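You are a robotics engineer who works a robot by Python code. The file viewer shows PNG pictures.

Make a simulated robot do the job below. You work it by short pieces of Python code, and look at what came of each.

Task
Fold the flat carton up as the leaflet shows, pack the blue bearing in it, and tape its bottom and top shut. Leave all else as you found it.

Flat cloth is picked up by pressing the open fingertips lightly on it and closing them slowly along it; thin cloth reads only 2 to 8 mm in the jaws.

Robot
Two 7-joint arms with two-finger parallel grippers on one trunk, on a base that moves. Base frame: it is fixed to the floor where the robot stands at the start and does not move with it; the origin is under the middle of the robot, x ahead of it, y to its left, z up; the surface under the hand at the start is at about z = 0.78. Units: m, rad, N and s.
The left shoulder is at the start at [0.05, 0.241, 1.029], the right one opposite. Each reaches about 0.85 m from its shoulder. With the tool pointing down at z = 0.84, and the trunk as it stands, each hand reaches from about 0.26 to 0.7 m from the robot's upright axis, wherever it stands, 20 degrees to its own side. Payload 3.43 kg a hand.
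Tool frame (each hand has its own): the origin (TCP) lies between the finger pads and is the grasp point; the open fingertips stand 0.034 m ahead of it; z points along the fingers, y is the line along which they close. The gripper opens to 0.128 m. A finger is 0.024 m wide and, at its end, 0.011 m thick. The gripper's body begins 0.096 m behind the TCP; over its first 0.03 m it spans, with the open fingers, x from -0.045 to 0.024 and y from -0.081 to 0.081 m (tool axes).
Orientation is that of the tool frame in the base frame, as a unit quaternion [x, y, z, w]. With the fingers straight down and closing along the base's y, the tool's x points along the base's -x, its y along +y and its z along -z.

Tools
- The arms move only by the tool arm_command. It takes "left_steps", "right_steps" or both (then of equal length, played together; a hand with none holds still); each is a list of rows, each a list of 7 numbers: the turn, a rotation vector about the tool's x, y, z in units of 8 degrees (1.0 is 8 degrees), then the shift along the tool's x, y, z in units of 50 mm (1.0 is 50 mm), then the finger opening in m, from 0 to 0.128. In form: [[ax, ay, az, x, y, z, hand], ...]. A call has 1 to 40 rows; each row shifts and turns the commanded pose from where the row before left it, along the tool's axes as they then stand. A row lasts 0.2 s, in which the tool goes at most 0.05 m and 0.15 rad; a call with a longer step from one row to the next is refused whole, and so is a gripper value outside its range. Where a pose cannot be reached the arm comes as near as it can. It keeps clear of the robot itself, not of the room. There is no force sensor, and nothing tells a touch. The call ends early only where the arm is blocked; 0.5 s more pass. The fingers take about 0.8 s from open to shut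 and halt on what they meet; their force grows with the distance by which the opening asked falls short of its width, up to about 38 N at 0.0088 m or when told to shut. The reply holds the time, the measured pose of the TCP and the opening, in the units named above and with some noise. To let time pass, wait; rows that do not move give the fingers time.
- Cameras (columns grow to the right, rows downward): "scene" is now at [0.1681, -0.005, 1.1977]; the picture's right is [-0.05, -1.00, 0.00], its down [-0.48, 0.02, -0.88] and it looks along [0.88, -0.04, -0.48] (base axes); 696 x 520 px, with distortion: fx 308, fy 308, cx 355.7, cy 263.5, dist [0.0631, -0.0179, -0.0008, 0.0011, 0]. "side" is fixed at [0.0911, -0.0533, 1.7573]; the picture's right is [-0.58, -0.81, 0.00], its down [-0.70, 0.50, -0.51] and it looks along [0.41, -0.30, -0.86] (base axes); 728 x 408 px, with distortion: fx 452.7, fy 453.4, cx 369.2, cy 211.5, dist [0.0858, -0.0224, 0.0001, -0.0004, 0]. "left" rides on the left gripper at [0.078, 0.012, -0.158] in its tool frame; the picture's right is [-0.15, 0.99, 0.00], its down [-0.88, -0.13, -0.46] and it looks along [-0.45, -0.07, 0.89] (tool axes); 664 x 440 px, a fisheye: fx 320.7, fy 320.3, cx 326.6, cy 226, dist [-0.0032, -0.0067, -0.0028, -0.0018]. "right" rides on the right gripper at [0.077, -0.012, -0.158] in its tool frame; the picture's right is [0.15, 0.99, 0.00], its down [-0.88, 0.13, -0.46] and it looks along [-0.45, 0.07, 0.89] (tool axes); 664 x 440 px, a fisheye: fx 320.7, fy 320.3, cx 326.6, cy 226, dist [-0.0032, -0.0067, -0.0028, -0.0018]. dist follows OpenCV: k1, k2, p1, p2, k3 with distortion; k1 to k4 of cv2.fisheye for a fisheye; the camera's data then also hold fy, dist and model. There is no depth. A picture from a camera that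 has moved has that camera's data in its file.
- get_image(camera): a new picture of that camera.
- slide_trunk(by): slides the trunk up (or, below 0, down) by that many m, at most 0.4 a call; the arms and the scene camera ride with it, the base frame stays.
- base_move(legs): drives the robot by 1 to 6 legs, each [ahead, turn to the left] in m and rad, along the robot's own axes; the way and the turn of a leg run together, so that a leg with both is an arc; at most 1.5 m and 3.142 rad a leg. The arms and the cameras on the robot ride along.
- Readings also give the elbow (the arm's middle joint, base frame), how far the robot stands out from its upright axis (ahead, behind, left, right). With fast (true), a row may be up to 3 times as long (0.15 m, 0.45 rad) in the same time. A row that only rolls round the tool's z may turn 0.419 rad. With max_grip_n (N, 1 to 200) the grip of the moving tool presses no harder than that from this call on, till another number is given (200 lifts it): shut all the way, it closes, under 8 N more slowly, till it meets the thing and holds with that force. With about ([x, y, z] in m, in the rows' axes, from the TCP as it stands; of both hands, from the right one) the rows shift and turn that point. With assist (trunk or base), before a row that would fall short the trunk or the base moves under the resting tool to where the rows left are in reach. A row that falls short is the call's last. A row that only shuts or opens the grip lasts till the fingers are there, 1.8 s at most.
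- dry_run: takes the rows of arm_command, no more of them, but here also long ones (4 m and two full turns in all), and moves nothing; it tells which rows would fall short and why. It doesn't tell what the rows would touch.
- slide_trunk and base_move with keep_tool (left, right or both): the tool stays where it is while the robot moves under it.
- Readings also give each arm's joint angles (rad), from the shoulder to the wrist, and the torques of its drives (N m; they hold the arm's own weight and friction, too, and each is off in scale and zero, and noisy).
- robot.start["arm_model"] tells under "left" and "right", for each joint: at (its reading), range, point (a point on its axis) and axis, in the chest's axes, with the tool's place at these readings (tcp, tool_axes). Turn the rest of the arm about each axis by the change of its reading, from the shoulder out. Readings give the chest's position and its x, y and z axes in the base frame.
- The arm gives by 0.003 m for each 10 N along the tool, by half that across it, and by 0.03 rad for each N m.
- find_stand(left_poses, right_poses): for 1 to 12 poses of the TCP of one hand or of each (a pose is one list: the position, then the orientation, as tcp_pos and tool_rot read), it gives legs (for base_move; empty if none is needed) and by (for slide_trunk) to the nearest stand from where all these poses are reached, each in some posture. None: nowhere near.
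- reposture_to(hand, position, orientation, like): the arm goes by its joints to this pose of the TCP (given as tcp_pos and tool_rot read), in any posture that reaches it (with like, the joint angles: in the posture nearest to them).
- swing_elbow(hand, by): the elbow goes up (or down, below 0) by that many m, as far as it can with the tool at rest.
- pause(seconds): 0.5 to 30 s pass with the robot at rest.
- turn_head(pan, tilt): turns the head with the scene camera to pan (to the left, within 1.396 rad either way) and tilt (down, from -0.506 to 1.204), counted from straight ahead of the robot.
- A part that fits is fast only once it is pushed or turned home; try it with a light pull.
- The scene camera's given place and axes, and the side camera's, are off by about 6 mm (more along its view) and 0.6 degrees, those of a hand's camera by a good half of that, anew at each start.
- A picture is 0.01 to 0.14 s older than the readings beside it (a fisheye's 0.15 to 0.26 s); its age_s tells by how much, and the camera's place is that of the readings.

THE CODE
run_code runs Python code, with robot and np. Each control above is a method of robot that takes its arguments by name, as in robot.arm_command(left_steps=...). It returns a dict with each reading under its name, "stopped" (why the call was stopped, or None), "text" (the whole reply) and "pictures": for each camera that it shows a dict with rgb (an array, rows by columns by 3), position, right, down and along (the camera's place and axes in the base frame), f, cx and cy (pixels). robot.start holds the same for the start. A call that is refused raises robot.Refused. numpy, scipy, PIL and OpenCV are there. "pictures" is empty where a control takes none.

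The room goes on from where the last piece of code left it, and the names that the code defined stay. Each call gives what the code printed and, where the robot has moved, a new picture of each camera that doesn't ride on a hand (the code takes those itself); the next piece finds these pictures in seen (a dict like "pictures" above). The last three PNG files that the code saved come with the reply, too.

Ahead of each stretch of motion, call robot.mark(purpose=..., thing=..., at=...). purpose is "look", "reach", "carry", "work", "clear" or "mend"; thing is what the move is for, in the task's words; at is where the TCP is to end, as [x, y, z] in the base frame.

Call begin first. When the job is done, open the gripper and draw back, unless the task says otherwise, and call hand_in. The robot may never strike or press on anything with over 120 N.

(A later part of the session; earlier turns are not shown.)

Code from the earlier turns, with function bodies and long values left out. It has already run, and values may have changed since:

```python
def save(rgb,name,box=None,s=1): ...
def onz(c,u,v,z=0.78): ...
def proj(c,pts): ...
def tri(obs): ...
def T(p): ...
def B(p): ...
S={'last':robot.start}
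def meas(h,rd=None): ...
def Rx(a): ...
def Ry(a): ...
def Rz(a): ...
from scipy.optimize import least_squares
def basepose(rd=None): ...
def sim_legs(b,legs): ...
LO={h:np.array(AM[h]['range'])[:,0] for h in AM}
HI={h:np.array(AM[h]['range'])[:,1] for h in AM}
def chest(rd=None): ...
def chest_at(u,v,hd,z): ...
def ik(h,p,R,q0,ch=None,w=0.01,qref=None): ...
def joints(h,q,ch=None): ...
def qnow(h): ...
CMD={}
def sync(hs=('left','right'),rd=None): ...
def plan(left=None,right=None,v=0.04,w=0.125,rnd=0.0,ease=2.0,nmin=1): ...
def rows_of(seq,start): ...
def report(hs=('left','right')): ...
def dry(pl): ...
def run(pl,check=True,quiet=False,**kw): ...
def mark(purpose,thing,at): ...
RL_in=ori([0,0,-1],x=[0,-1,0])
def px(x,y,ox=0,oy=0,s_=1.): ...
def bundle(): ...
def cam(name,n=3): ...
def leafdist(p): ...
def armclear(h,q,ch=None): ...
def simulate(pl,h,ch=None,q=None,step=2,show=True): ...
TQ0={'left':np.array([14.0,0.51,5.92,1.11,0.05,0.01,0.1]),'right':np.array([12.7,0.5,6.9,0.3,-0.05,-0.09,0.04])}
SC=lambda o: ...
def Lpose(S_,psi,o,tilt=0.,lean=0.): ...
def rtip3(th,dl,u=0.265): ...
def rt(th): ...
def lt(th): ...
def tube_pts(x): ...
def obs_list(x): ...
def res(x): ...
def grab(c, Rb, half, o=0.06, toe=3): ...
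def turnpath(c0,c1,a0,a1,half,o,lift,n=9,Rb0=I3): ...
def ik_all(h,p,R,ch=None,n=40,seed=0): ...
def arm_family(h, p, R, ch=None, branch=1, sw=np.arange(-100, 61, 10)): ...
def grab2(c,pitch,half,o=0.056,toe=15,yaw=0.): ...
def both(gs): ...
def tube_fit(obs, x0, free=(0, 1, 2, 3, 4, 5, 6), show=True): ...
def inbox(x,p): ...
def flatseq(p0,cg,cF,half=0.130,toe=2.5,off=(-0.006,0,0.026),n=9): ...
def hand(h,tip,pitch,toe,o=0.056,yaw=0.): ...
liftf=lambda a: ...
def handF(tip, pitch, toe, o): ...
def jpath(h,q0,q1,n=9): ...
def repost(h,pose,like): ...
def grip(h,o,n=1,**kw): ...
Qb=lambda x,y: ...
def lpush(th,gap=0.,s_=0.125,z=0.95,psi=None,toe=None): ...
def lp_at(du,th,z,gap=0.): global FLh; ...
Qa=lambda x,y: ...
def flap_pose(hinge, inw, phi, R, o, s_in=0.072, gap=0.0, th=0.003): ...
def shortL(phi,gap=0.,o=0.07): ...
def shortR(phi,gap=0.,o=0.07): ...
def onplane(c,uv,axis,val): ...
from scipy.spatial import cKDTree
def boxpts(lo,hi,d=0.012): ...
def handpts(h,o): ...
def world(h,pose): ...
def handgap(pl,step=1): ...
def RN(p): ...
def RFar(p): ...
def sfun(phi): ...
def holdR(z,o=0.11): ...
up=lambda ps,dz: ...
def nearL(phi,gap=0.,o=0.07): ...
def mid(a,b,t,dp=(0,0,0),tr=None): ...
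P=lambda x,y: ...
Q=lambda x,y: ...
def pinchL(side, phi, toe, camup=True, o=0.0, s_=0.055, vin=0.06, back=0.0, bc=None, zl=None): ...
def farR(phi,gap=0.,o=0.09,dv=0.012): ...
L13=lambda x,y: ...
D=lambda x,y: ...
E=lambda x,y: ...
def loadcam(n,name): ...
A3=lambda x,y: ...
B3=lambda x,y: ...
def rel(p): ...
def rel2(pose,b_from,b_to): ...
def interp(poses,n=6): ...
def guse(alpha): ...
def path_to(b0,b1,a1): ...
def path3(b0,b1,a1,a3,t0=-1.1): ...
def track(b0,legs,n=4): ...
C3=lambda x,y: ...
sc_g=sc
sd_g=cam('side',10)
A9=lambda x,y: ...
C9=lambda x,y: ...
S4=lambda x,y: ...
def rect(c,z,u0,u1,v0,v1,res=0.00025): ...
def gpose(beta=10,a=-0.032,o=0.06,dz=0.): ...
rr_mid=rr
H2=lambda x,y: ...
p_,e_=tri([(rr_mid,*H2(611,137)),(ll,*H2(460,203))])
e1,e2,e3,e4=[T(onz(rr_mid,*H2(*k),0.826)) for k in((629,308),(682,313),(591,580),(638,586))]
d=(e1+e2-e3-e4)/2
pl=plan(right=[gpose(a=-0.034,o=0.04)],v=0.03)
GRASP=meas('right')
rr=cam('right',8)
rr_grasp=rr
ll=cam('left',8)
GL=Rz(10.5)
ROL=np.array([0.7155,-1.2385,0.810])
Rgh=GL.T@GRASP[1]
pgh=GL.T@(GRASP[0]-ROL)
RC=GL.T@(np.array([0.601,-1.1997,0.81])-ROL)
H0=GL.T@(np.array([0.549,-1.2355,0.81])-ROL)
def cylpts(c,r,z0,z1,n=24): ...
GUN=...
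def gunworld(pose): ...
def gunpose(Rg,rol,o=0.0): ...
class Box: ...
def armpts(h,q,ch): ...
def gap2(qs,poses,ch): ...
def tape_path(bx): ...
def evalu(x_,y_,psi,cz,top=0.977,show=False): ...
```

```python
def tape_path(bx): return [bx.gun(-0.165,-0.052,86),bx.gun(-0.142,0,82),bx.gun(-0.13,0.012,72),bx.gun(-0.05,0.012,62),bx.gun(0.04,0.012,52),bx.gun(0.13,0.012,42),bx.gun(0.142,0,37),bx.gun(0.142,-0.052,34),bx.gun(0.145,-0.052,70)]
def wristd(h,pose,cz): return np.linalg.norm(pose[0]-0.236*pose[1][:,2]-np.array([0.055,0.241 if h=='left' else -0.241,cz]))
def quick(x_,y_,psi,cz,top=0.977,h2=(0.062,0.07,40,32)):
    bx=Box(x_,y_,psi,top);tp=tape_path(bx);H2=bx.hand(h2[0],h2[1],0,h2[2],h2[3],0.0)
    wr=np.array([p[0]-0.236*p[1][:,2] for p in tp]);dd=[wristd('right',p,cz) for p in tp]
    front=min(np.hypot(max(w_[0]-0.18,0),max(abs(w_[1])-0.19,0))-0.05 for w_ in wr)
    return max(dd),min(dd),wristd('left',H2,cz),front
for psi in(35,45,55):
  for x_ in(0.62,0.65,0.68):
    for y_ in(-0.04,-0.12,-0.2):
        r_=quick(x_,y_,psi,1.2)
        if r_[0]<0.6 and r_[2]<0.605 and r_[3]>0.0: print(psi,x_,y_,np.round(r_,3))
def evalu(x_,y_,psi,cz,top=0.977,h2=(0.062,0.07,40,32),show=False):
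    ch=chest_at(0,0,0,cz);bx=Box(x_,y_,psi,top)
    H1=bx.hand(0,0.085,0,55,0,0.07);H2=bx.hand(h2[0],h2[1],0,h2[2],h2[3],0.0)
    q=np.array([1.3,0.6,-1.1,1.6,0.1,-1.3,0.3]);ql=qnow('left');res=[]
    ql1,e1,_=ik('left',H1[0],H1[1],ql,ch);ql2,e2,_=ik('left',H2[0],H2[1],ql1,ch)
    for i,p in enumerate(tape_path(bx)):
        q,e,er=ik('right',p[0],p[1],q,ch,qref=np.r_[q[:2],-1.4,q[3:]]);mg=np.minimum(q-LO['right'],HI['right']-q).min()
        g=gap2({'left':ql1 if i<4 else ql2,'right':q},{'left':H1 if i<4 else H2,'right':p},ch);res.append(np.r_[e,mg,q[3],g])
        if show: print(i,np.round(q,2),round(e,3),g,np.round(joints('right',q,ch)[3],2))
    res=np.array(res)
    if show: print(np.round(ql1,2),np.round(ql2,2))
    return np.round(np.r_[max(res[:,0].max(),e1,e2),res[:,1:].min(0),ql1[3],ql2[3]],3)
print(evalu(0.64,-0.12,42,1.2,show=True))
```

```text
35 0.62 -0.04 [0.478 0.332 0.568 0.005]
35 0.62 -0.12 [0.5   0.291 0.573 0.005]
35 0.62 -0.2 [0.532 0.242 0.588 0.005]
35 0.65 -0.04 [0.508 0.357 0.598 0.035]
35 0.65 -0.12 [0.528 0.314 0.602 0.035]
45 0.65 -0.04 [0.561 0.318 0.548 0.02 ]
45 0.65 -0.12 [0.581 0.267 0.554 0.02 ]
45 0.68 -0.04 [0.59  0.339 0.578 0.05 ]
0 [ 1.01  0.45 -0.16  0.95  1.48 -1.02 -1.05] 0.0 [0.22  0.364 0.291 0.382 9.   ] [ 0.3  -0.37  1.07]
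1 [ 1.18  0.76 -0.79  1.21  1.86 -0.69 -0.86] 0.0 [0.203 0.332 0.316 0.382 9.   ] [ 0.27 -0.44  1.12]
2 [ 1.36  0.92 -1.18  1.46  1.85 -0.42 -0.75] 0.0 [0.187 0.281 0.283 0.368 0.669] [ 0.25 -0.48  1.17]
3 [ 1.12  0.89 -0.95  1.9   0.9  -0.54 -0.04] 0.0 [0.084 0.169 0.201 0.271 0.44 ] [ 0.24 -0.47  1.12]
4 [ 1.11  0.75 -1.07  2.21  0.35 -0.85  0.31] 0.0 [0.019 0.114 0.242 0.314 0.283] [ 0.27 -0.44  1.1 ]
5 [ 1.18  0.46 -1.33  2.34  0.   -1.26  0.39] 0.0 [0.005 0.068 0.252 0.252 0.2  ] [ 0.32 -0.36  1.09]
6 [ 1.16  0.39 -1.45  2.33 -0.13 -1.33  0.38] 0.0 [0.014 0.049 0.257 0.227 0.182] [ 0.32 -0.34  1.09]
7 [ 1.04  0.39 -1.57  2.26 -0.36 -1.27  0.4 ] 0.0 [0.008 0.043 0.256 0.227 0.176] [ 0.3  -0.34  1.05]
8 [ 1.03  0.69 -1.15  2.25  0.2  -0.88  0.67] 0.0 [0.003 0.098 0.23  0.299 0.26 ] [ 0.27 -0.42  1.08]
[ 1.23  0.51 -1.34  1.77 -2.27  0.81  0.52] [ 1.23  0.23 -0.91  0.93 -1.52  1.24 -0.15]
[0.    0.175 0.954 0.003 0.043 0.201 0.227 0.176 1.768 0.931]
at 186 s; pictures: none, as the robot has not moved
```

```python
for h2 in((0.066,0.07,45,47),(0.07,0.06,50,55),(0.07,0.08,45,58)):
    for x_,y_,psi in((0.65,-0.10,42),(0.66,-0.06,43),(0.66,-0.10,42)):
        print(h2,x_,y_,psi,evalu(x_,y_,psi,1.2,h2=h2),np.round(quick(x_,y_,psi,1.2,h2=h2),3))
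print(evalu(0.655,-0.08,42,1.2,h2=(0.07,0.06,50,55),show=True))
```

```text
(0.066, 0.07, 45, 47) 0.65 -0.1 42 [0.    0.25  0.925 0.025 0.037 0.201 0.205 0.186 1.753 0.68 ] [0.559 0.292 0.584 0.024]
(0.066, 0.07, 45, 47) 0.66 -0.06 43 [0.    0.36  0.881 0.025 0.025 0.201 0.185 0.195 1.766 0.622] [0.564 0.321 0.588 0.032]
(0.066, 0.07, 45, 47) 0.66 -0.1 42 [0.    0.279 0.84  0.025 0.028 0.201 0.198 0.196 1.71  0.544] [0.569 0.3   0.593 0.034]
(0.07, 0.06, 50, 55) 0.65 -0.1 42 [0.    0.25  0.925 0.029 0.036 0.201 0.199 0.186 1.753 0.59 ] [0.559 0.292 0.59  0.024]
(0.07, 0.06, 50, 55) 0.66 -0.06 43 [0.    0.36  0.881 0.029 0.02  0.201 0.178 0.195 1.766 0.512] [0.564 0.321 0.595 0.032]
(0.07, 0.06, 50, 55) 0.66 -0.1 42 [0.    0.279 0.84  0.029 0.022 0.201 0.19  0.196 1.71  0.417] [0.569 0.3   0.6   0.034]
(0.07, 0.08, 45, 58) 0.65 -0.1 42 [0.    0.25  0.925 0.033 0.029 0.201 0.192 0.186 1.753 0.357] [0.559 0.292 0.603 0.024]
(0.07, 0.08, 45, 58) 0.66 -0.06 43 [0.001 0.36  0.881 0.033 0.01  0.201 0.16  0.195 1.766 0.144] [0.564 0.321 0.608 0.032]
(0.07, 0.08, 45, 58) 0.66 -0.1 42 [0.004 0.279 0.84  0.033 0.019 0.201 0.179 0.196 1.71  0.135] [0.569 0.3   0.612 0.034]
0 [ 1.04  0.39 -0.23  0.93  1.45 -0.95 -1.02] 0.0 [0.22  0.364 0.3   0.382 0.777] [ 0.31 -0.35  1.07]
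1 [ 1.22  0.68 -0.84  1.18  1.78 -0.64 -0.79] 0.0 [0.203 0.332 0.316 0.382 0.709] [ 0.29 -0.42  1.13]
2 [ 1.4   0.82 -1.23  1.42  1.71 -0.38 -0.6 ] 0.0 [0.187 0.281 0.283 0.368 0.551] [ 0.27 -0.45  1.17]
3 [ 1.16  0.75 -0.98  1.84  0.79 -0.59  0.03] 0.0 [0.084 0.169 0.201 0.271 0.419] [ 0.27 -0.44  1.11]
4 [ 1.16  0.61 -1.12  2.11  0.29 -0.89  0.33] 0.0 [0.029 0.171 0.281 0.319 0.298] [ 0.3 -0.4  1.1]
5 [ 1.21  0.32 -1.36  2.2  -0.01 -1.26  0.4 ] 0.0 [0.038 0.088 0.289 0.21  0.215] [ 0.33 -0.32  1.1 ]
6 [ 1.2   0.26 -1.46  2.18 -0.13 -1.31  0.39] 0.0 [0.039 0.056 0.293 0.185 0.197] [ 0.33 -0.3   1.09]
7 [ 1.08  0.26 -1.58  2.12 -0.33 -1.27  0.42] 0.0 [0.038 0.023 0.29  0.183 0.191] [ 0.32 -0.3   1.06]
8 [ 1.03  0.53 -1.15  2.14  0.17 -0.93  0.63] 0.0 [0.036 0.131 0.27  0.285 0.275] [ 0.29 -0.38  1.07]
[ 1.29  0.61 -1.39  1.75 -2.14  0.71  0.43] [ 1.2   0.19 -0.7   0.51 -1.26  1.32 -0.37]
[0.    0.313 0.929 0.029 0.023 0.201 0.183 0.191 1.755 0.511]
at 186 s; pictures: none, as the robot has not moved
```

```python
b1=basepose();ZB=np.zeros(3)
carry_rel=gunpose(Rz(25)@guse(52),[0.60,-0.38,1.115])
carry=rel2(carry_rel,ZB,b1);c_=CMD['right']
W1=(c_[0]+[-0.01,-0.002,0.06],c_[1],0.);W2=mid((c_[0]+[-0.05,-0.005,0.2],c_[1],0.),carry,0.0,tr=0.1)
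pl=plan(right=[W1,W2,carry],v=[0.025,0.04,0.04],w=0.12,rnd=0.6)
simulate(pl,'right',step=3);print(dry(pl))
print([round(float(min(leafdist(p) for p in np.concatenate([gunworld(k),world('right',k)])[::3])),2) for k in pl['right'][::3]],[round(float(gunworld(k)[:,0].max()),3) for k in pl['right'][::3]],[round(float(gunworld(k)[:,2].min()),3) for k in pl['right'][::3]])
mark('carry','tape gun',carry[0])
run(pl)
rr=cam('right',8);ll=cam('left',8);sc=cam('scene',10)
save(np.concatenate([rr_grasp['rgb'],rr['rgb']],1),'a.png',s=1.3);save(ll['rgb'],'b.png',s=2)
```

```text
0 [ 1.34  0.63 -1.77  0.77  1.63 -1.04 -2.85] 0.0 0.0 leaf 0.105 elbow [ 0.212 -1.355  1.17 ]
3 [ 1.51  0.8  -1.76  1.07  1.61 -1.17 -2.7 ] 0.0 0.0 leaf 0.159 elbow [ 0.201 -1.403  1.214]
6 [ 1.68  0.98 -1.68  1.3   1.7  -1.32 -2.53] 0.0 0.0 leaf 0.222 elbow [ 0.174 -1.452  1.251]
9 [ 1.7   1.1  -1.6   1.38  1.86 -1.26 -2.33] 0.0 0.0 leaf 0.246 elbow [ 0.151 -1.482  1.253]
12 [ 1.71  1.23 -1.55  1.5   1.98 -1.13 -2.09] 0.0 0.0 leaf 0.262 elbow [ 0.123 -1.509  1.25 ]
15 [ 1.73  1.35 -1.52  1.66  2.04 -0.93 -1.8 ] 0.0 0.0 leaf 0.27 elbow [ 0.093 -1.533  1.247]
18 [ 1.75  1.46 -1.51  1.85  1.97 -0.69 -1.4 ] 0.0 0.0 leaf 0.27 elbow [ 0.065 -1.55   1.243]
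21 [ 1.77  1.51 -1.49  2.05  1.54 -0.5  -0.68] 0.0 0.0 leaf 0.269 elbow [ 0.05  -1.558  1.241]
24 [ 1.76  1.5  -1.43  2.18  0.99 -0.54  0.09] 0.0 0.0 leaf 0.274 elbow [ 0.053 -1.556  1.243]
every row is in reach
[0.18, 0.17, 0.13, 0.12, 0.13, 0.15, 0.16, 0.17, 0.18] [0.724, 0.707, 0.675, 0.652, 0.626, 0.597, 0.567, 0.544, 0.524] [0.79, 0.871, 0.97, 1.001, 1.022, 1.04, 1.058, 1.081, 1.103]
right p [ 0.4081 -1.1786  1.2905] err mm [ 1.9 -0.8  0.3] rot [0.2 0.1 0.6] open 0.0214 
   q [1.74, 1.497, -1.408, 2.168, 1.025, -0.538, 0.058] elbow [ 0.054 -1.558  1.241] tq [8.69, -1.8, 9.34, -1.83, -1.17, 1.63, -0.27]
t 191.4 chest [-0.2051 -1.064   1.2301]
at 191 s; pictures: scene, side, a.png, b.png
```

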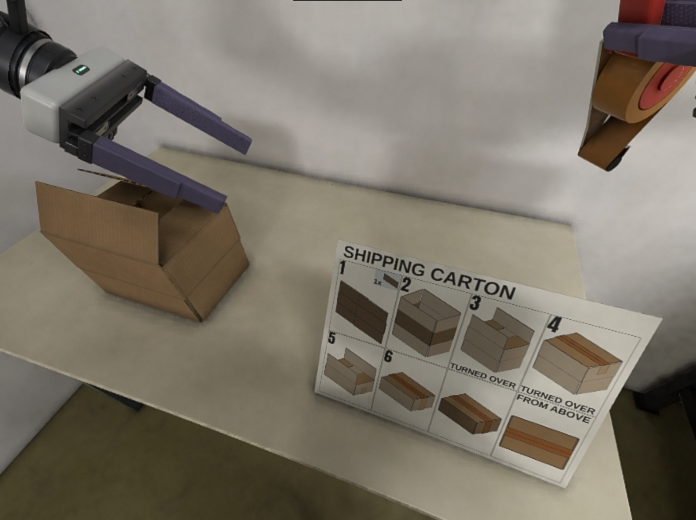

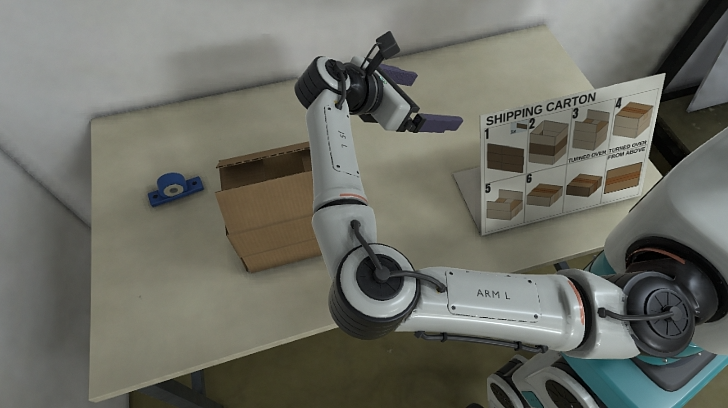

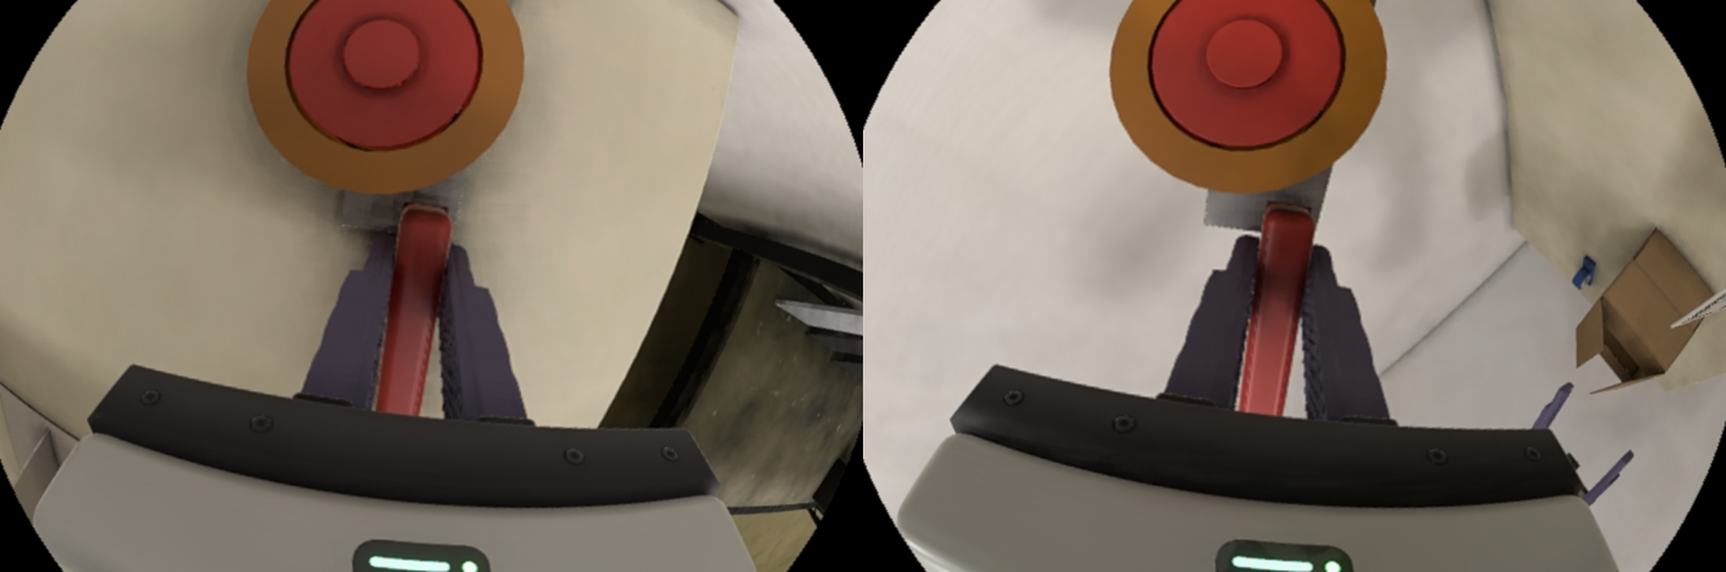

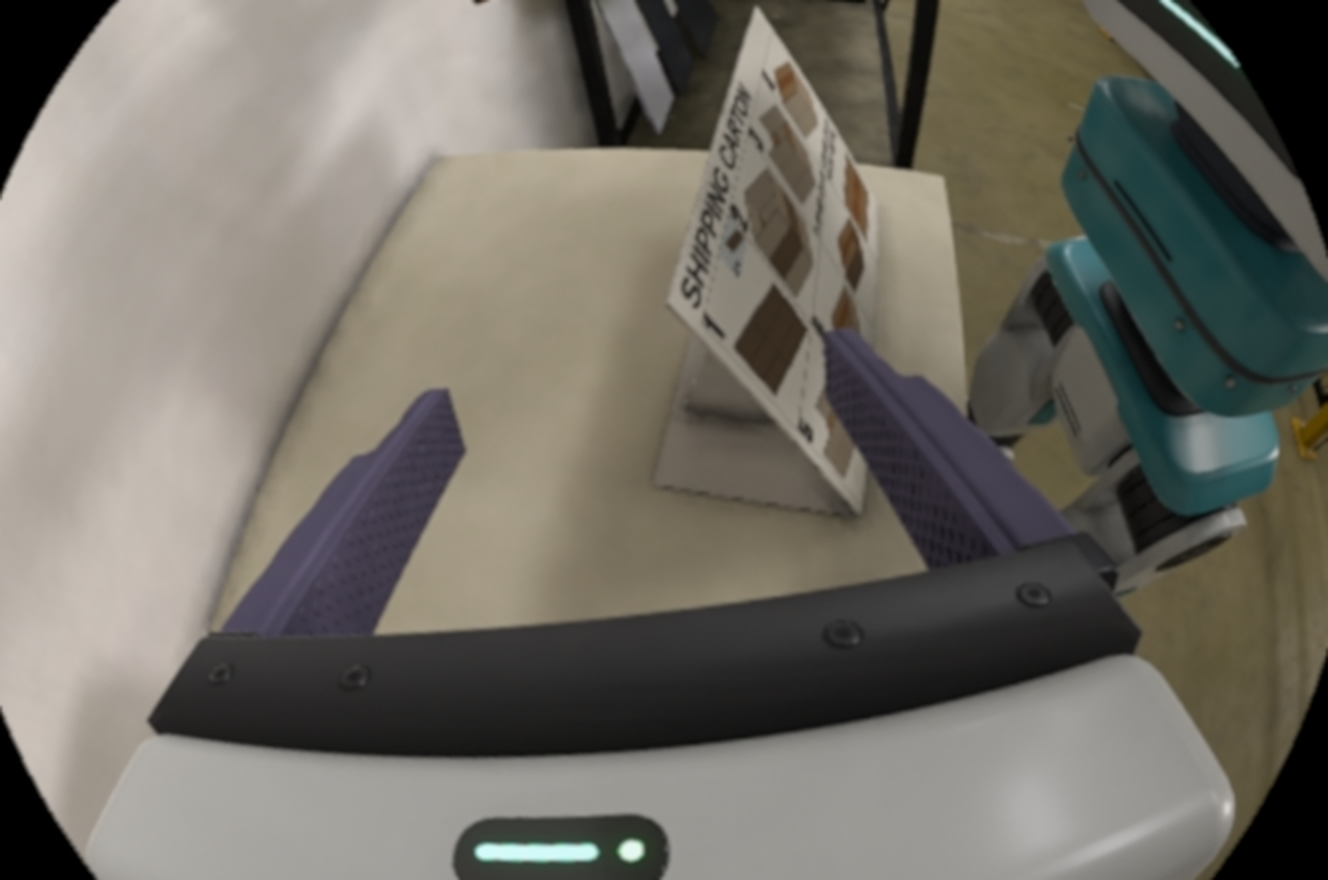

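```python
bT=np.array([-0.39,-0.41,0.03]);b1=basepose()
def path3b(b0,b1,a1,a3):
    o=least_squares(lambda y:sim_legs(b0,[[a1,y[0]],[y[1],0],[a3,y[2]]])-b1,[-1.6,-0.6,1.3]);return [[a1,float(o.x[0])],[float(o.x[1]),0.],[a3,float(o.x[2])]]
for a1,a3 in((-0.15,0.0),(-0.15,0.1),(-0.1,0.15),(-0.2,0.2)):
    legs=path3b(b1,bT,a1,a3);tr=track(b1,legs,8)
    gp=np.array([gunworld(rel2(CMD['right'],b1,b_)) for b_ in tr]);el=np.array([rel2((T(S['last']['left_elbow']),np.eye(3),0),b1,b_)[0] for b_ in tr])
    print(np.round(legs,2).tolist(),'gun min v',gp[:,:,1].min().round(2),'max u',gp[:,:,0].max().round(2),'min z',gp[:,:,2].min().round(3),'left elbow max v',el[:,1].max().round(2))
legs=path3b(b1,bT,-0.15,0.1)
mark('carry','tape gun',rel2(CMD['right'],b1,bT)[0])
S['last']=robot.base_move(legs=legs);print(S['last']['stopped']);sync();print(basepose());report()
sc=cam('scene',8);sd=cam('side',8);ll=cam('left',6);rr=cam('right',4)
save(sc['rgb'],'a.png',(280,130,520,350),s=5);save(sd['rgb'],'b.png',(190,100,400,300),s=5);save(ll['rgb'],'c.png',s=2)
```

```text
[[-0.15, -1.77], [-0.59, 0.0], [0.0, 1.48]] gun min v -1.79 max u 0.52 min z 1.103 left elbow max v 0.09
[[-0.15, -1.68], [-0.66, 0.0], [0.1, 1.39]] gun min v -1.79 max u 0.52 min z 1.103 left elbow max v 0.09
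[[-0.1, -1.59], [-0.73, 0.0], [0.15, 1.3]] gun min v -1.79 max u 0.52 min z 1.103 left elbow max v 0.09
[[-0.2, -1.65], [-0.7, 0.0], [0.2, 1.35]] gun min v -1.78 max u 0.52 min z 1.103 left elbow max v 0.09
None
[-0.3898 -0.4125  0.0191]
left p [ 0.1073 -0.219   1.1708] err mm [0. 0. 0.] rot [0. 0. 0.] open 0.1198 
   q [1.946, 0.993, -1.876, 1.475, -0.469, 1.232, -1.283] elbow [-0.174  0.082  1.295] tq [11.66, -2.14, 6.25, -0.24, 0.86, -0.21, 0.14]
right p [ 0.1618 -0.7025  1.2896] err mm [0. 0. 0.] rot [0. 0. 0.] open 0.0214 
   q [1.735, 1.494, -1.401, 2.171, 1.014, -0.552, 0.068] elbow [-0.291 -0.956  1.24 ] tq [8.84, -2.6, 9.08, -2.04, -1.1, 1.57, -0.26]
t 202.8 chest [-0.3897 -0.412   1.2314]
at 203 s; pictures: scene, side, a.png, b.png, c.png
```

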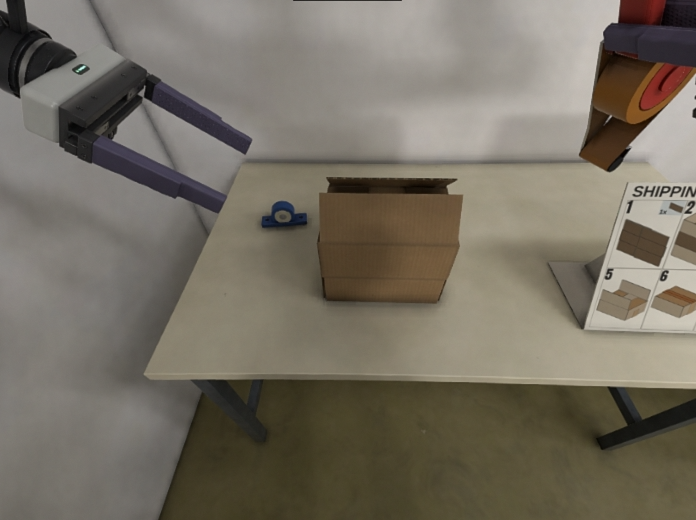

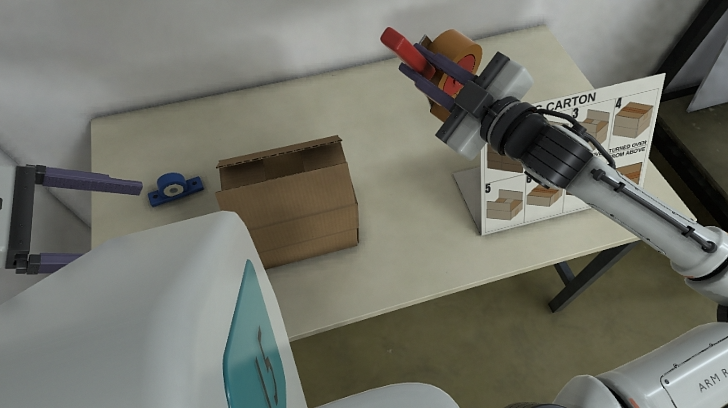

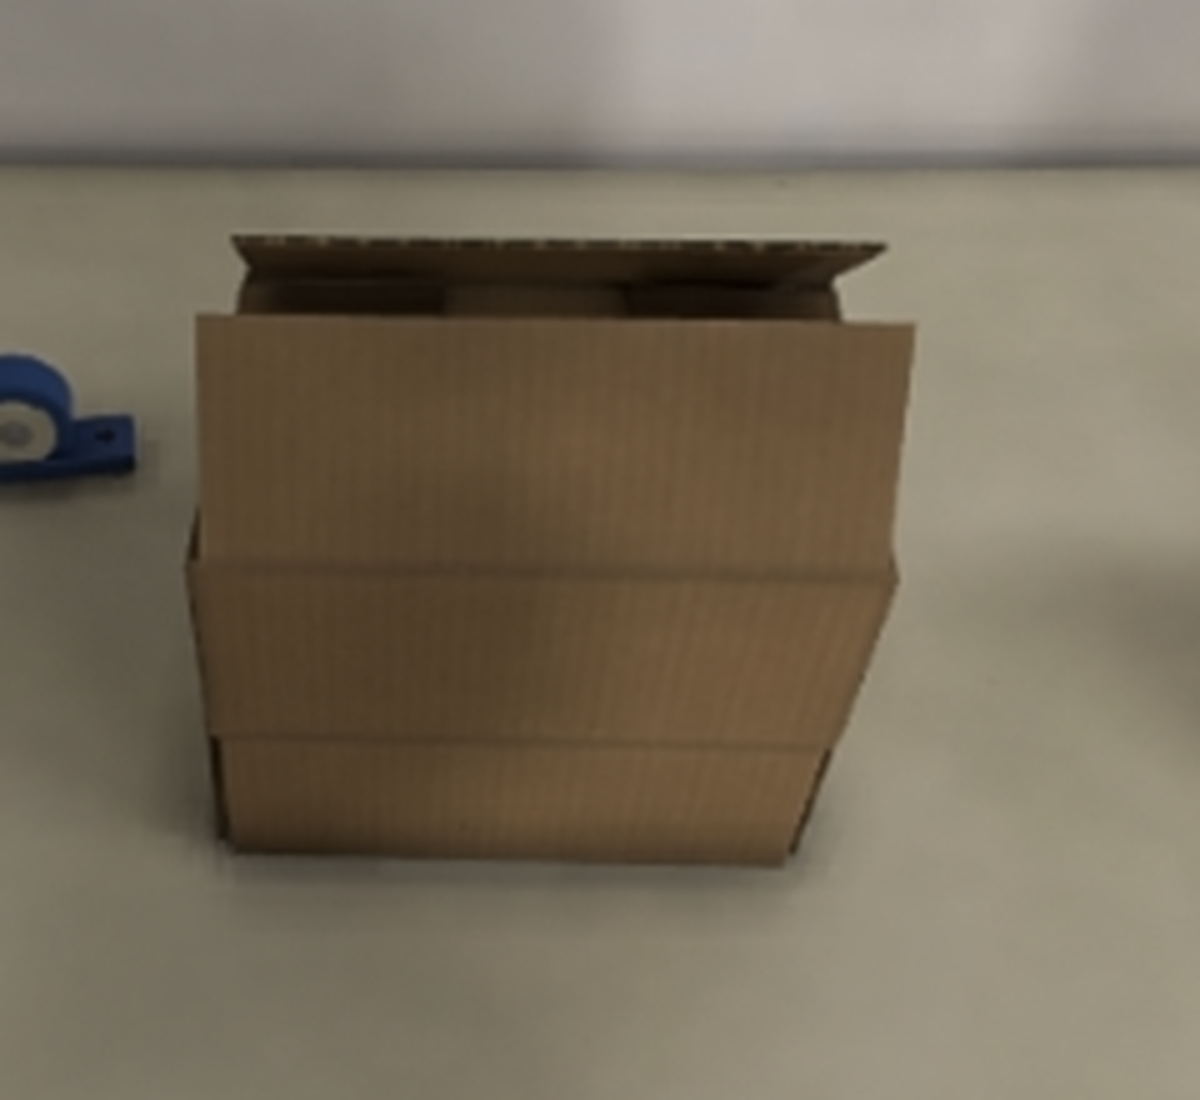

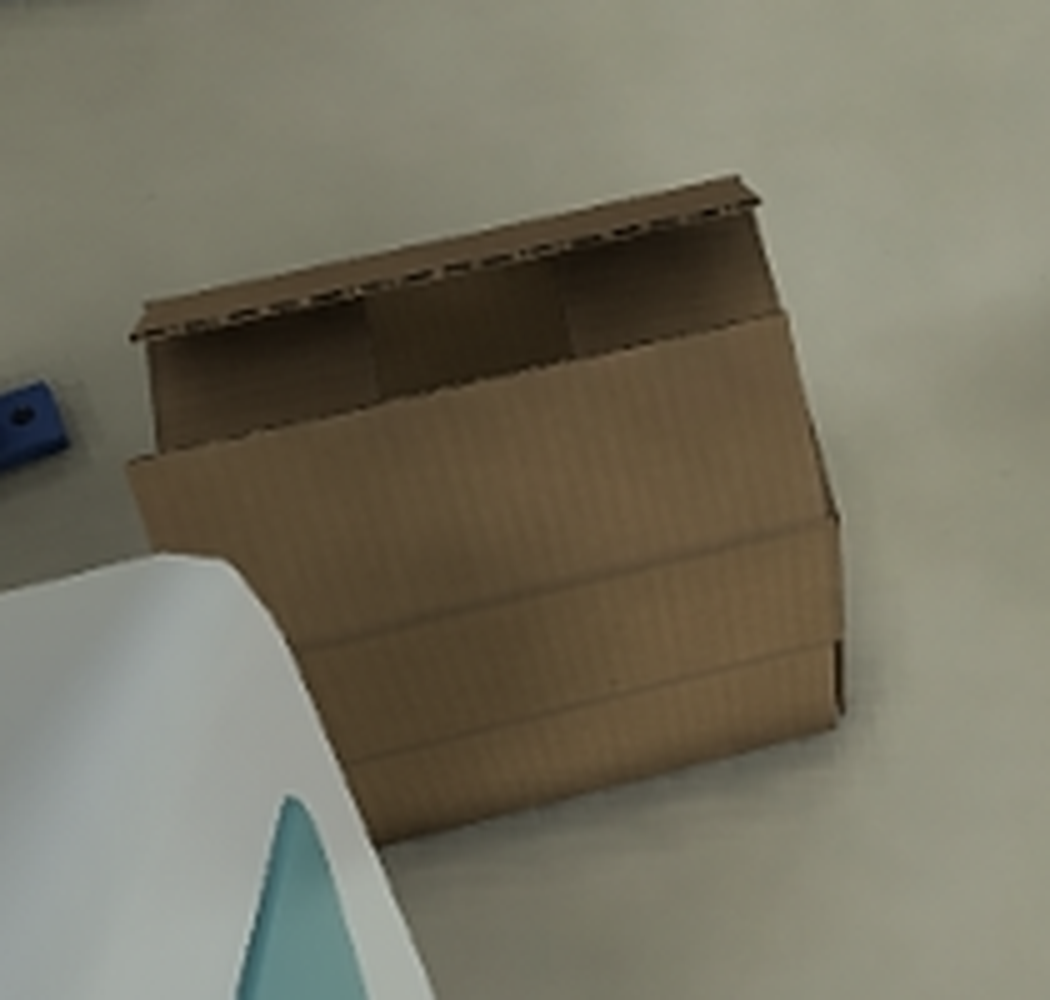

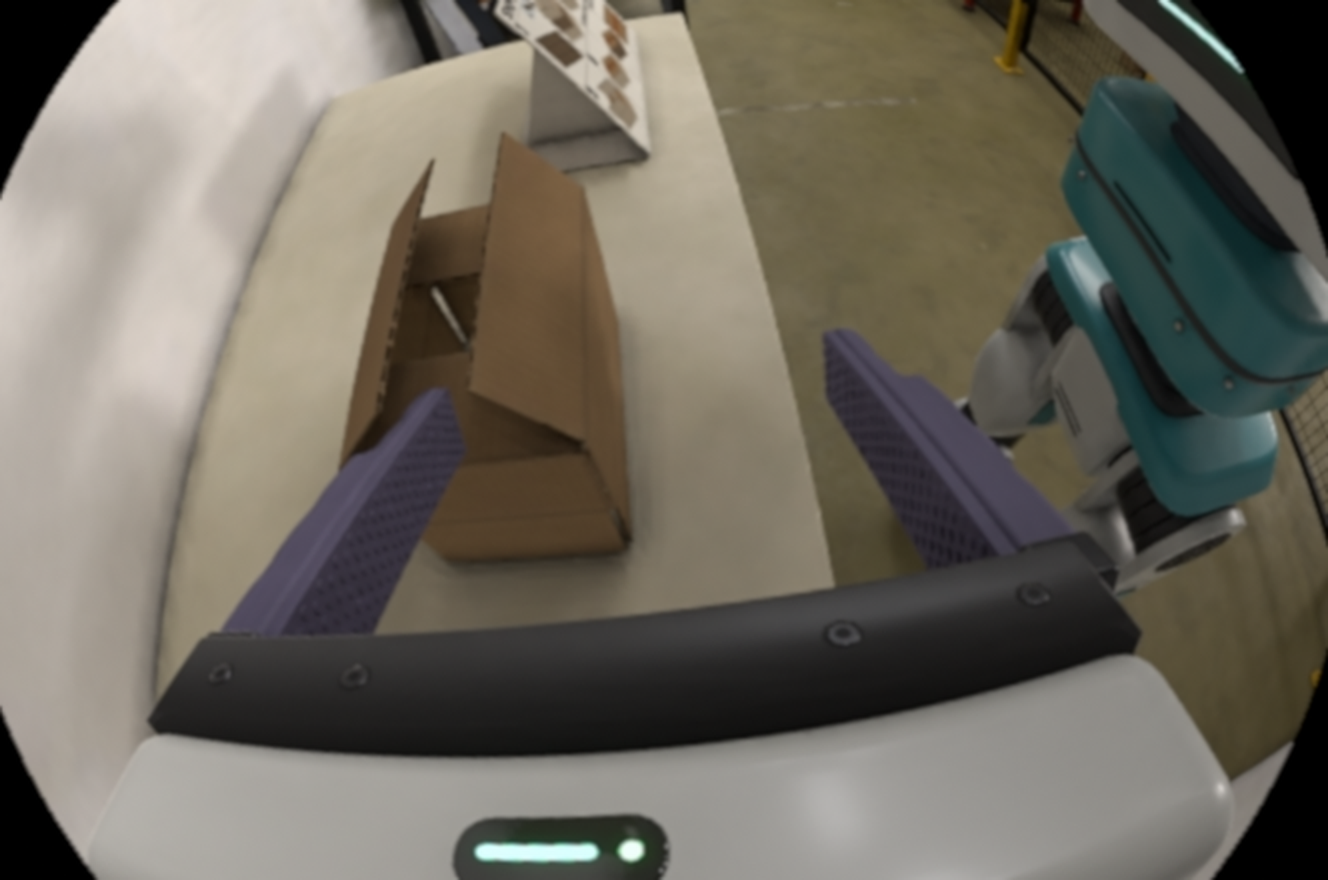

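```python
def bpt(x,k):
    # x: u,v,yaw(deg),shear(deg),phi near,phi far,z of upper crease ; k: kind,e,w
    kind,e,w=k;zc=x[6];sh=np.tan(np.deg2rad(x[3]))
    if kind=='t': p=[w*0.0925,e*0.13,zc-0.002]
    elif kind=='l': p=[w*0.0925,e*0.13,zc-0.105]
    elif kind=='b': p=[w*0.0925,e*0.1245,zc-0.193]
    elif kind=='h': p=[w*0.0915,e*0.1245,zc]
    elif kind=='f':
        f=np.deg2rad(x[5] if w>0 else x[4]);p=[w*(0.091-0.088*np.sin(f)),e*0.1245,zc+0.088*np.cos(f)]
    p=np.array(p);p[1]+=w*0.0925*sh
    return np.array([x[0],x[1],0])+Rz(x[2])@p
def bfit(obs,x0,free=(0,1,2,3,4,5)):
    x0=np.array(x0,float);free=list(free)
    def full(y): x=x0.copy();x[free]=y;return x
    o=least_squares(lambda y:np.concatenate([proj(c,B(bpt(full(y),k)))[0]-uv for c,k,uv in obs]),x0[free],loss='soft_l1',x_scale=np.array([.01,.01,2,2,5,5,.01])[free]);x=full(o.x)
    print('box',np.round(x,4),'res',np.round(o.fun,1));return x
P=lambda x,y:px(x,y,280,130,5);Q=lambda x,y:px(x,y,190,100,5)
obs=[(sc,('f',1,-1),P(195,315)),(sc,('f',-1,-1),P(915,324)),(sc,('f',1,1),P(232,238)),(sc,('f',-1,1),P(888,245)),(sc,('t',1,-1),P(186,570)),(sc,('t',-1,-1),P(899,579)),(sc,('b',1,-1),P(232,853)),(sc,('b',-1,-1),P(785,866)),
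(sd,('f',1,-1),Q(127,461)),(sd,('f',-1,-1),Q(787,311)),(sd,('f',1,1),Q(131,338)),(sd,('f',-1,1),Q(761,201)),(sd,('t',-1,-1),Q(839,516)),(sd,('b',-1,-1),Q(836,727)),(sd,('h',1,1),Q(147,302)),(sd,('h',-1,1),Q(740,176)),
(ll,('f',1,-1),H2(470,390)),(ll,('f',-1,-1),H2(504,131)),(ll,('f',-1,1),H2(433,159)),(ll,('f',1,1),H2(380,410)),(ll,('t',1,-1),H2(585,445)),(ll,('b',1,-1),H2(630,538))]
XB=bfit(obs,[0.25,-0.465,0,-2,33,45,0.974])
```

```text
box [ 0.25   -0.4636 -0.0683 -1.8715 32.5252 47.988   0.974 ] res [ 1.5  0.2 -0.3 -0.1  1.2  0.7 -1.2  0.5  1.4 -0.6  0.2 -0.3  1.8  1.2 -0.8  0.7  0.9  0.8 -0.2  1.1  1.3  0.2 -0.5  0.5 -0.4  0.7 -0.4  1.   2.4 -0.3 -2.4
  0.4  0.1 -2.1 -0.8  1.  -1.3  1.5 -2.1 -0.5  0.1  1.3 -0.   1.5]
at 203 s; pictures: none, as the robot has not moved
```

```python
def inbx(pose,c0,y0,c1,y1):
    Rr=Rz(y1-y0);return (np.r_[c1,0]+Rr@(pose[0]-np.r_[c0,0]),Rr@pose[1],pose[2])
C0=XB[:2].copy();C1=np.array([0.262,-0.508]);PSI=43.
bx=Box(C1[0],C1[1],PSI,0.977)
for side,phi,toe in((1,48,60),(-1,32.5,88)):
    bc=C0+[0,-0.003*side]
    a=pinchL(side,phi,toe,False,0.035,0.066,0.025,0.075,bc=bc);b=pinchL(side,phi,toe,False,0.022,0.066,0.025,0,bc=bc)
    turn=[inbx(b,C0,0,C0+(C1-C0)*t,PSI*t) for t in(0.25,0.5,0.75,1)]
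    seq=interp([CMD['left'],a,b],3)+turn+interp([inbx(a,C0,0,C1,PSI),bx.hand(0,0.10,0.07,55,0,0.12),bx.hand(0,0.085,0,55,0,0.07)],3)
    print(side);simulate(seq,'left',step=1)
```

```text
1
0 [ 1.94  0.99 -1.88  1.47 -0.47  1.23 -1.28] 0.0 0.0 leaf 0.905 elbow [-0.174  0.083  1.293]
1 [ 1.78  0.93 -1.82  1.44 -0.5   0.99 -1.58] 0.0 0.0 leaf 0.865 elbow [-0.151  0.07   1.269]
2 [ 1.58  0.83 -1.71  1.34 -0.49  0.8  -1.92] 0.0 0.0 leaf 0.827 elbow [-0.124  0.05   1.23 ]
3 [ 1.34  0.67 -1.53  1.13 -0.45  0.72 -2.34] 0.0 0.0 leaf 0.79 elbow [-0.099  0.012  1.174]
4 [ 1.33  0.6  -1.53  1.07 -0.45  0.7  -2.35] 0.0 0.0 leaf 0.767 elbow [-0.088 -0.006  1.169]
5 [ 1.32  0.53 -1.53  1.   -0.45  0.69 -2.36] 0.0 0.0 leaf 0.745 elbow [-0.077 -0.027  1.164]
6 [ 1.31  0.44 -1.52  0.92 -0.45  0.69 -2.37] 0.0 0.0 leaf 0.722 elbow [-0.068 -0.049  1.158]
7 [ 1.37  0.57 -1.68  1.27 -0.45  0.27 -2.21] 0.0 0.0 leaf 0.702 elbow [-0.081 -0.014  1.175]
8 [ 1.51  0.58 -1.92  1.52 -0.29 -0.14 -2.17] 0.0 0.0 leaf 0.675 elbow [-0.079 -0.01   1.209]
9 [ 1.57  0.52 -2.    1.68 -0.11 -0.52 -2.21] 0.0 0.0 leaf 0.642 elbow [-0.069 -0.025  1.222]
10 [ 1.56  0.42 -1.99  1.76  0.01 -0.87 -2.22] 0.0 0.0 leaf 0.603 elbow [-0.056 -0.056  1.219]
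11 [ 1.62  0.57 -2.01  2.08  0.01 -1.03 -2.24] 0.0 0.0 leaf 0.657 elbow [-0.076 -0.014  1.236]
12 [ 1.68  0.58 -1.93  2.03  0.3  -0.85 -2.19] 0.0 0.0 leaf 0.656 elbow [-0.078 -0.011  1.253]
13 [ 1.73  0.58 -1.9   1.94  0.62 -0.67 -2.2 ] 0.0 0.0 leaf 0.655 elbow [-0.08  -0.011  1.269]
14 [ 1.79  0.56 -1.9   1.82  1.02 -0.49 -2.31] 0.0 0.0 leaf 0.656 elbow [-0.08  -0.015  1.283]
15 [ 1.72  0.55 -1.89  1.79  0.94 -0.48 -2.28] 0.0 0.0 leaf 0.646 elbow [-0.074 -0.02   1.266]
16 [ 1.65  0.53 -1.88  1.76  0.87 -0.47 -2.25] 0.0 0.0 leaf 0.636 elbow [-0.07  -0.025  1.248]
17 [ 1.59  0.51 -1.87  1.72  0.8  -0.46 -2.24] 0.0 0.0 leaf 0.628 elbow [-0.067 -0.03   1.23 ]
-1
0 [ 1.94  0.99 -1.88  1.47 -0.47  1.23 -1.28] 0.0 0.0 leaf 0.905 elbow [-0.174  0.083  1.293]
1 [ 1.71  0.89 -1.84  1.29 -0.27  1.23 -1.35] 0.0 0.0 leaf 0.878 elbow [-0.139  0.062  1.256]
2 [ 1.49  0.74 -1.78  1.04 -0.08  1.29 -1.4 ] 0.0 0.0 leaf 0.854 elbow [-0.106  0.028  1.207]
3 [ 1.28  0.51 -1.7   0.66  0.08  1.45 -1.38] 0.0 0.0 leaf 0.832 elbow [-0.079 -0.031  1.147]
4 [ 1.28  0.5  -1.7   0.72  0.08  1.38 -1.38] 0.0 0.0 leaf 0.807 elbow [-0.077 -0.035  1.147]
5 [ 1.28  0.47 -1.7   0.76  0.08  1.31 -1.38] 0.0 0.0 leaf 0.782 elbow [-0.075 -0.041  1.146]
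6 [ 1.28  0.44 -1.7   0.79  0.08  1.26 -1.38] 0.0 0.0 leaf 0.757 elbow [-0.071 -0.049  1.145]
7 [ 1.24  0.62 -1.65  1.23  0.13  0.82 -1.46] 0.0 0.0 leaf 0.735 elbow [-0.099 -0.002  1.143]
8 [ 1.11  0.68 -1.52  1.51  0.18  0.43 -1.59] 0.0 0.0 leaf 0.705 elbow [-0.121  0.015  1.12 ]
9 [ 0.87  0.63 -1.26  1.7   0.12  0.06 -1.69] 0.0 0.0 leaf 0.668 elbow [-0.144  0.002  1.067]
10 [ 0.64  0.46 -1.06  1.8  -0.09 -0.27 -1.72] 0.0 0.0 leaf 0.624 elbow [-0.169 -0.044  1.007]
11 [ 0.48  0.67 -0.98  2.04 -0.11 -0.26 -1.7 ] 0.0 0.0 leaf 0.693 elbow [-0.22   0.012  1.012]
12 [ 0.94  0.75 -1.29  2.03  0.25 -0.41 -1.88] 0.0 0.0 leaf 0.691 elbow [-0.151  0.031  1.094]
13 [ 1.32  0.71 -1.52  1.95  0.66 -0.52 -2.16] 0.0 0.0 leaf 0.678 elbow [-0.107  0.021  1.171]
14 [ 1.54  0.6  -1.6   1.82  1.03 -0.67 -2.51] 0.0 0.0 leaf 0.656 elbow [-0.08  -0.006  1.223]
15 [ 1.49  0.58 -1.61  1.79  0.97 -0.65 -2.49] 0.0 0.0 leaf 0.646 elbow [-0.078 -0.011  1.21 ]
16 [ 1.44  0.56 -1.62  1.76  0.91 -0.62 -2.48] 0.0 0.0 leaf 0.636 elbow [-0.076 -0.017  1.196]
17 [ 1.4   0.54 -1.63  1.72  0.86 -0.59 -2.47] 0.0 0.0 leaf 0.628 elbow [-0.075 -0.023  1.182]
at 203 s; pictures: none, as the robot has not moved
```

```python
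def hold(bx,w,e,z,toe,gam_,o):
    R=bx.R@Rz(-gam_)@Rx(-toe)@RL_in;return (bx.p(w,e,z)-R@np.array([-0.012,0,0.034]),R,o)
ch=chest();ql=np.array([1.59,0.51,-1.87,1.72,0.8,-0.46,-2.24])
for w_,e_,toe,gm in((0.066,0.07,60,36),(0.066,0.07,50,42),(0.066,0.07,45,45),(0.066,0.05,55,45),(0.066,0.08,55,45)):
    H1=hold(bx,0,0.085,0,55,0,0.07);Hh=hold(bx,w_,e_,0,toe,gm,0.0)
    r_=simulate(interp([H1,Hh],4),'left',q=ql,step=1,show=False);q2=r_[-1][1]
    q=qnow('right');gs=[]
    for p in interp([CMD['right']]+tape_path(bx),2):
        q,e,er=ik('right',p[0],p[1],q,ch);gs.append(np.r_[gap2({'left':q2,'right':q},{'left':Hh,'right':p},ch)[:4],-e,np.minimum(q-LO['right'],HI['right']-q).min()])
    print((w_,e_,toe,gm),np.round(q2,2),round(r_[-1][2],3),np.round(np.min(gs[9:],0),3),np.round(np.min(gs,0)[4:],3))
print(np.round((H1[1]@np.array([-0.012,0,0.034]),H1[1]@np.array([0.012,0,0.034])),3))
```

```text
(0.066, 0.07, 60, 36) [ 1.66  0.14 -2.57  0.67  0.54  1.05 -1.84] 0.0 [ 0.021  0.043  0.263  0.216 -0.     0.248] [-0.     0.248]
(0.066, 0.07, 50, 42) [ 1.58 -0.01 -2.57  0.31  0.31  1.28 -1.65] 0.0 [ 0.02   0.009  0.262  0.184 -0.     0.248] [-0.     0.248]
(0.066, 0.07, 45, 45) [ 1.53 -0.08 -2.47  0.13  0.11  1.38 -1.6 ] 0.004 [ 0.02  -0.012  0.259  0.164 -0.     0.248] [-0.     0.248]
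(0.066, 0.05, 55, 45) [ 1.48 -0.04 -2.38  0.13  0.2   1.36 -1.68] 0.015 [ 0.019 -0.009  0.276  0.168 -0.     0.248] [-0.     0.248]
(0.066, 0.08, 55, 45) [ 1.48 -0.01 -2.54  0.14  0.36  1.42 -1.72] 0.002 [ 0.021  0.004  0.274  0.177 -0.     0.248] [-0.     0.248]
[[ 0.014 -0.015 -0.029]
 [ 0.024 -0.025 -0.01 ]]
at 203 s; pictures: none, as the robot has not moved
```

```python
def dryseq(h,seq): return robot.dry_run(**{h+'_steps':rows_of(seq,CMD[h])})['text']
for PSI,C1 in((43,np.array([0.262,-0.508])),(46,np.array([0.262,-0.495]))):
    bx=Box(C1[0],C1[1],PSI,0.977);bc=C0+[0,-0.003]
    a=pinchL(1,48,60,False,0.035,0.066,0.025,0.075,bc=bc);b=pinchL(1,48,60,False,0.022,0.066,0.025,0,bc=bc)
    turn=[inbx(b,C0,0,C0+(C1-C0)*t,PSI*t) for t in(0.5,1)]
    for w_,e_,toe,gm in((0.068,0.08,60,36),(0.068,0.09,55,38)):
        seq=[a,b]+turn+[inbx(a,C0,0,C1,PSI),hold(bx,0,0.10,0.07,55,0,0.12),hold(bx,0,0.085,0,55,0,0.07),hold(bx,w_,e_,0,toe,gm,0.0)]
        print(PSI,(w_,e_,toe,gm),dryseq('left',seq),round(float(np.linalg.norm(seq[-1][0]-0.236*seq[-1][1][:,2]-joints('left',qnow('left'))[1])),3))
    print(dryseq('right',tape_path(bx)))
    tp=tape_path(bx);c_,C_=chest();print([np.round(C_.T@(p[0]-0.236*p[1][:,2]-c_),2).tolist() for p in tp])
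```

```text
43 (0.068, 0.08, 60, 36) every row is in reach 0.584
43 (0.068, 0.09, 55, 38) every row is in reach 0.583
every row is in reach
[[0.59, -0.41, -0.07], [0.56, -0.38, -0.01], [0.53, -0.34, -0.01], [0.45, -0.25, -0.02], [0.36, -0.15, -0.03], [0.28, -0.06, -0.06], [0.26, -0.04, -0.08], [0.25, -0.04, -0.15], [0.34, -0.13, -0.07]]
46 (0.068, 0.08, 60, 36) every row is in reach 0.567
46 (0.068, 0.09, 55, 38) every row is in reach 0.566
every row is in reach
[[0.6, -0.4, -0.07], [0.58, -0.37, -0.01], [0.54, -0.33, -0.01], [0.45, -0.25, -0.02], [0.36, -0.16, -0.03], [0.28, -0.07, -0.06], [0.26, -0.05, -0.08], [0.25, -0.04, -0.15], [0.34, -0.13, -0.07]]
at 203 s; pictures: scene, side
```

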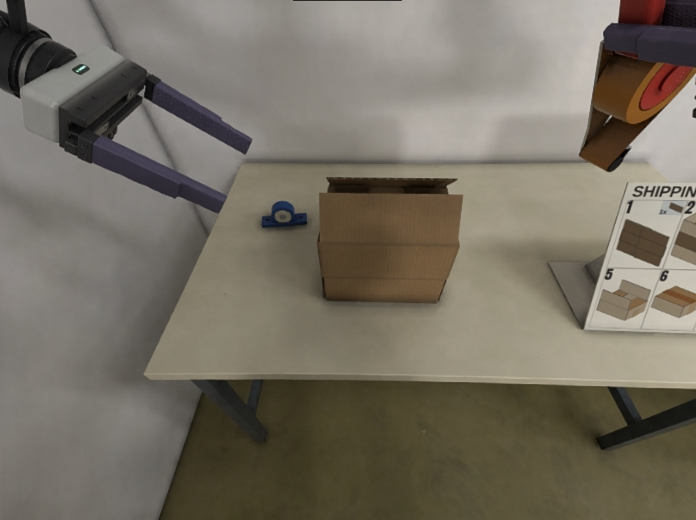

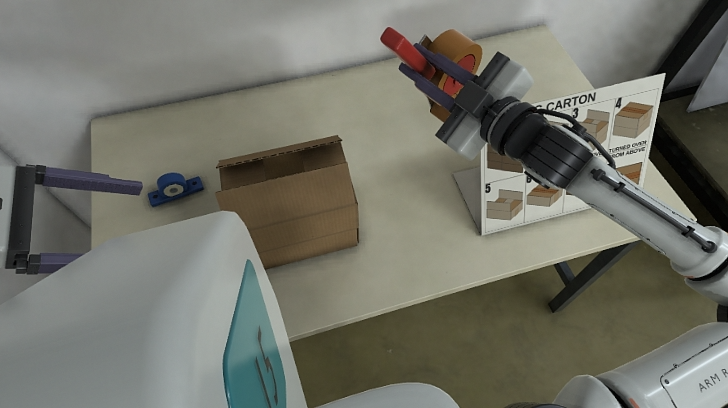

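```python
PSI=45.;C1=np.array([0.262,-0.50]);bc=C0+[0,-0.003]
a=pinchL(1,48,60,False,0.036,0.066,0.025,0.085,bc=bc);b=pinchL(1,48,60,False,0.02,0.066,0.025,0,bc=bc)
pl=plan(left=[a,b],v=[0.04,0.028],rnd=0.4)
def boxcloud(x):
    out=[]
    for w in(-1,1):
        for t in np.linspace(0,1,12): out.append(np.linspace(bpt(x,('h',1,w))*(1-t)+bpt(x,('f',1,w))*t,bpt(x,('h',-1,w))*(1-t)+bpt(x,('f',-1,w))*t,40))
    for e in(-1,1): out.append(np.linspace(bpt(x,('t',e,1)),bpt(x,('t',e,-1)),40))
    return np.concatenate(out)
tr_=cKDTree(boxcloud(XB));print([round(float(tr_.query(world('left',p))[0].min()),3) for p in pl['left']])
mark('reach','far long flap of the carton',b[0])
run(pl)
ll=cam('left',3);save(ll['rgb'],'a.png',s=1.5)
```

```text
[0.13, 0.116, 0.099, 0.084, 0.057, 0.031, 0.024, 0.026, 0.016, 0.013, 0.011, 0.01]
left p [ 0.2936 -0.3666  1.0179] err mm [ 1.6 -0.  -0.3] rot [-0.1 -0.   0.1] open 0.0247 
   q [1.302, 0.443, -1.504, 0.909, -0.469, 0.7, -2.367] elbow [-0.069 -0.051  1.159] tq [16.95, 0.21, 5.11, 2.09, 0.67, -0.11, 0.18]
t 206.0 chest [-0.3897 -0.4124  1.2327]
at 206 s; pictures: scene, side, a.png
```

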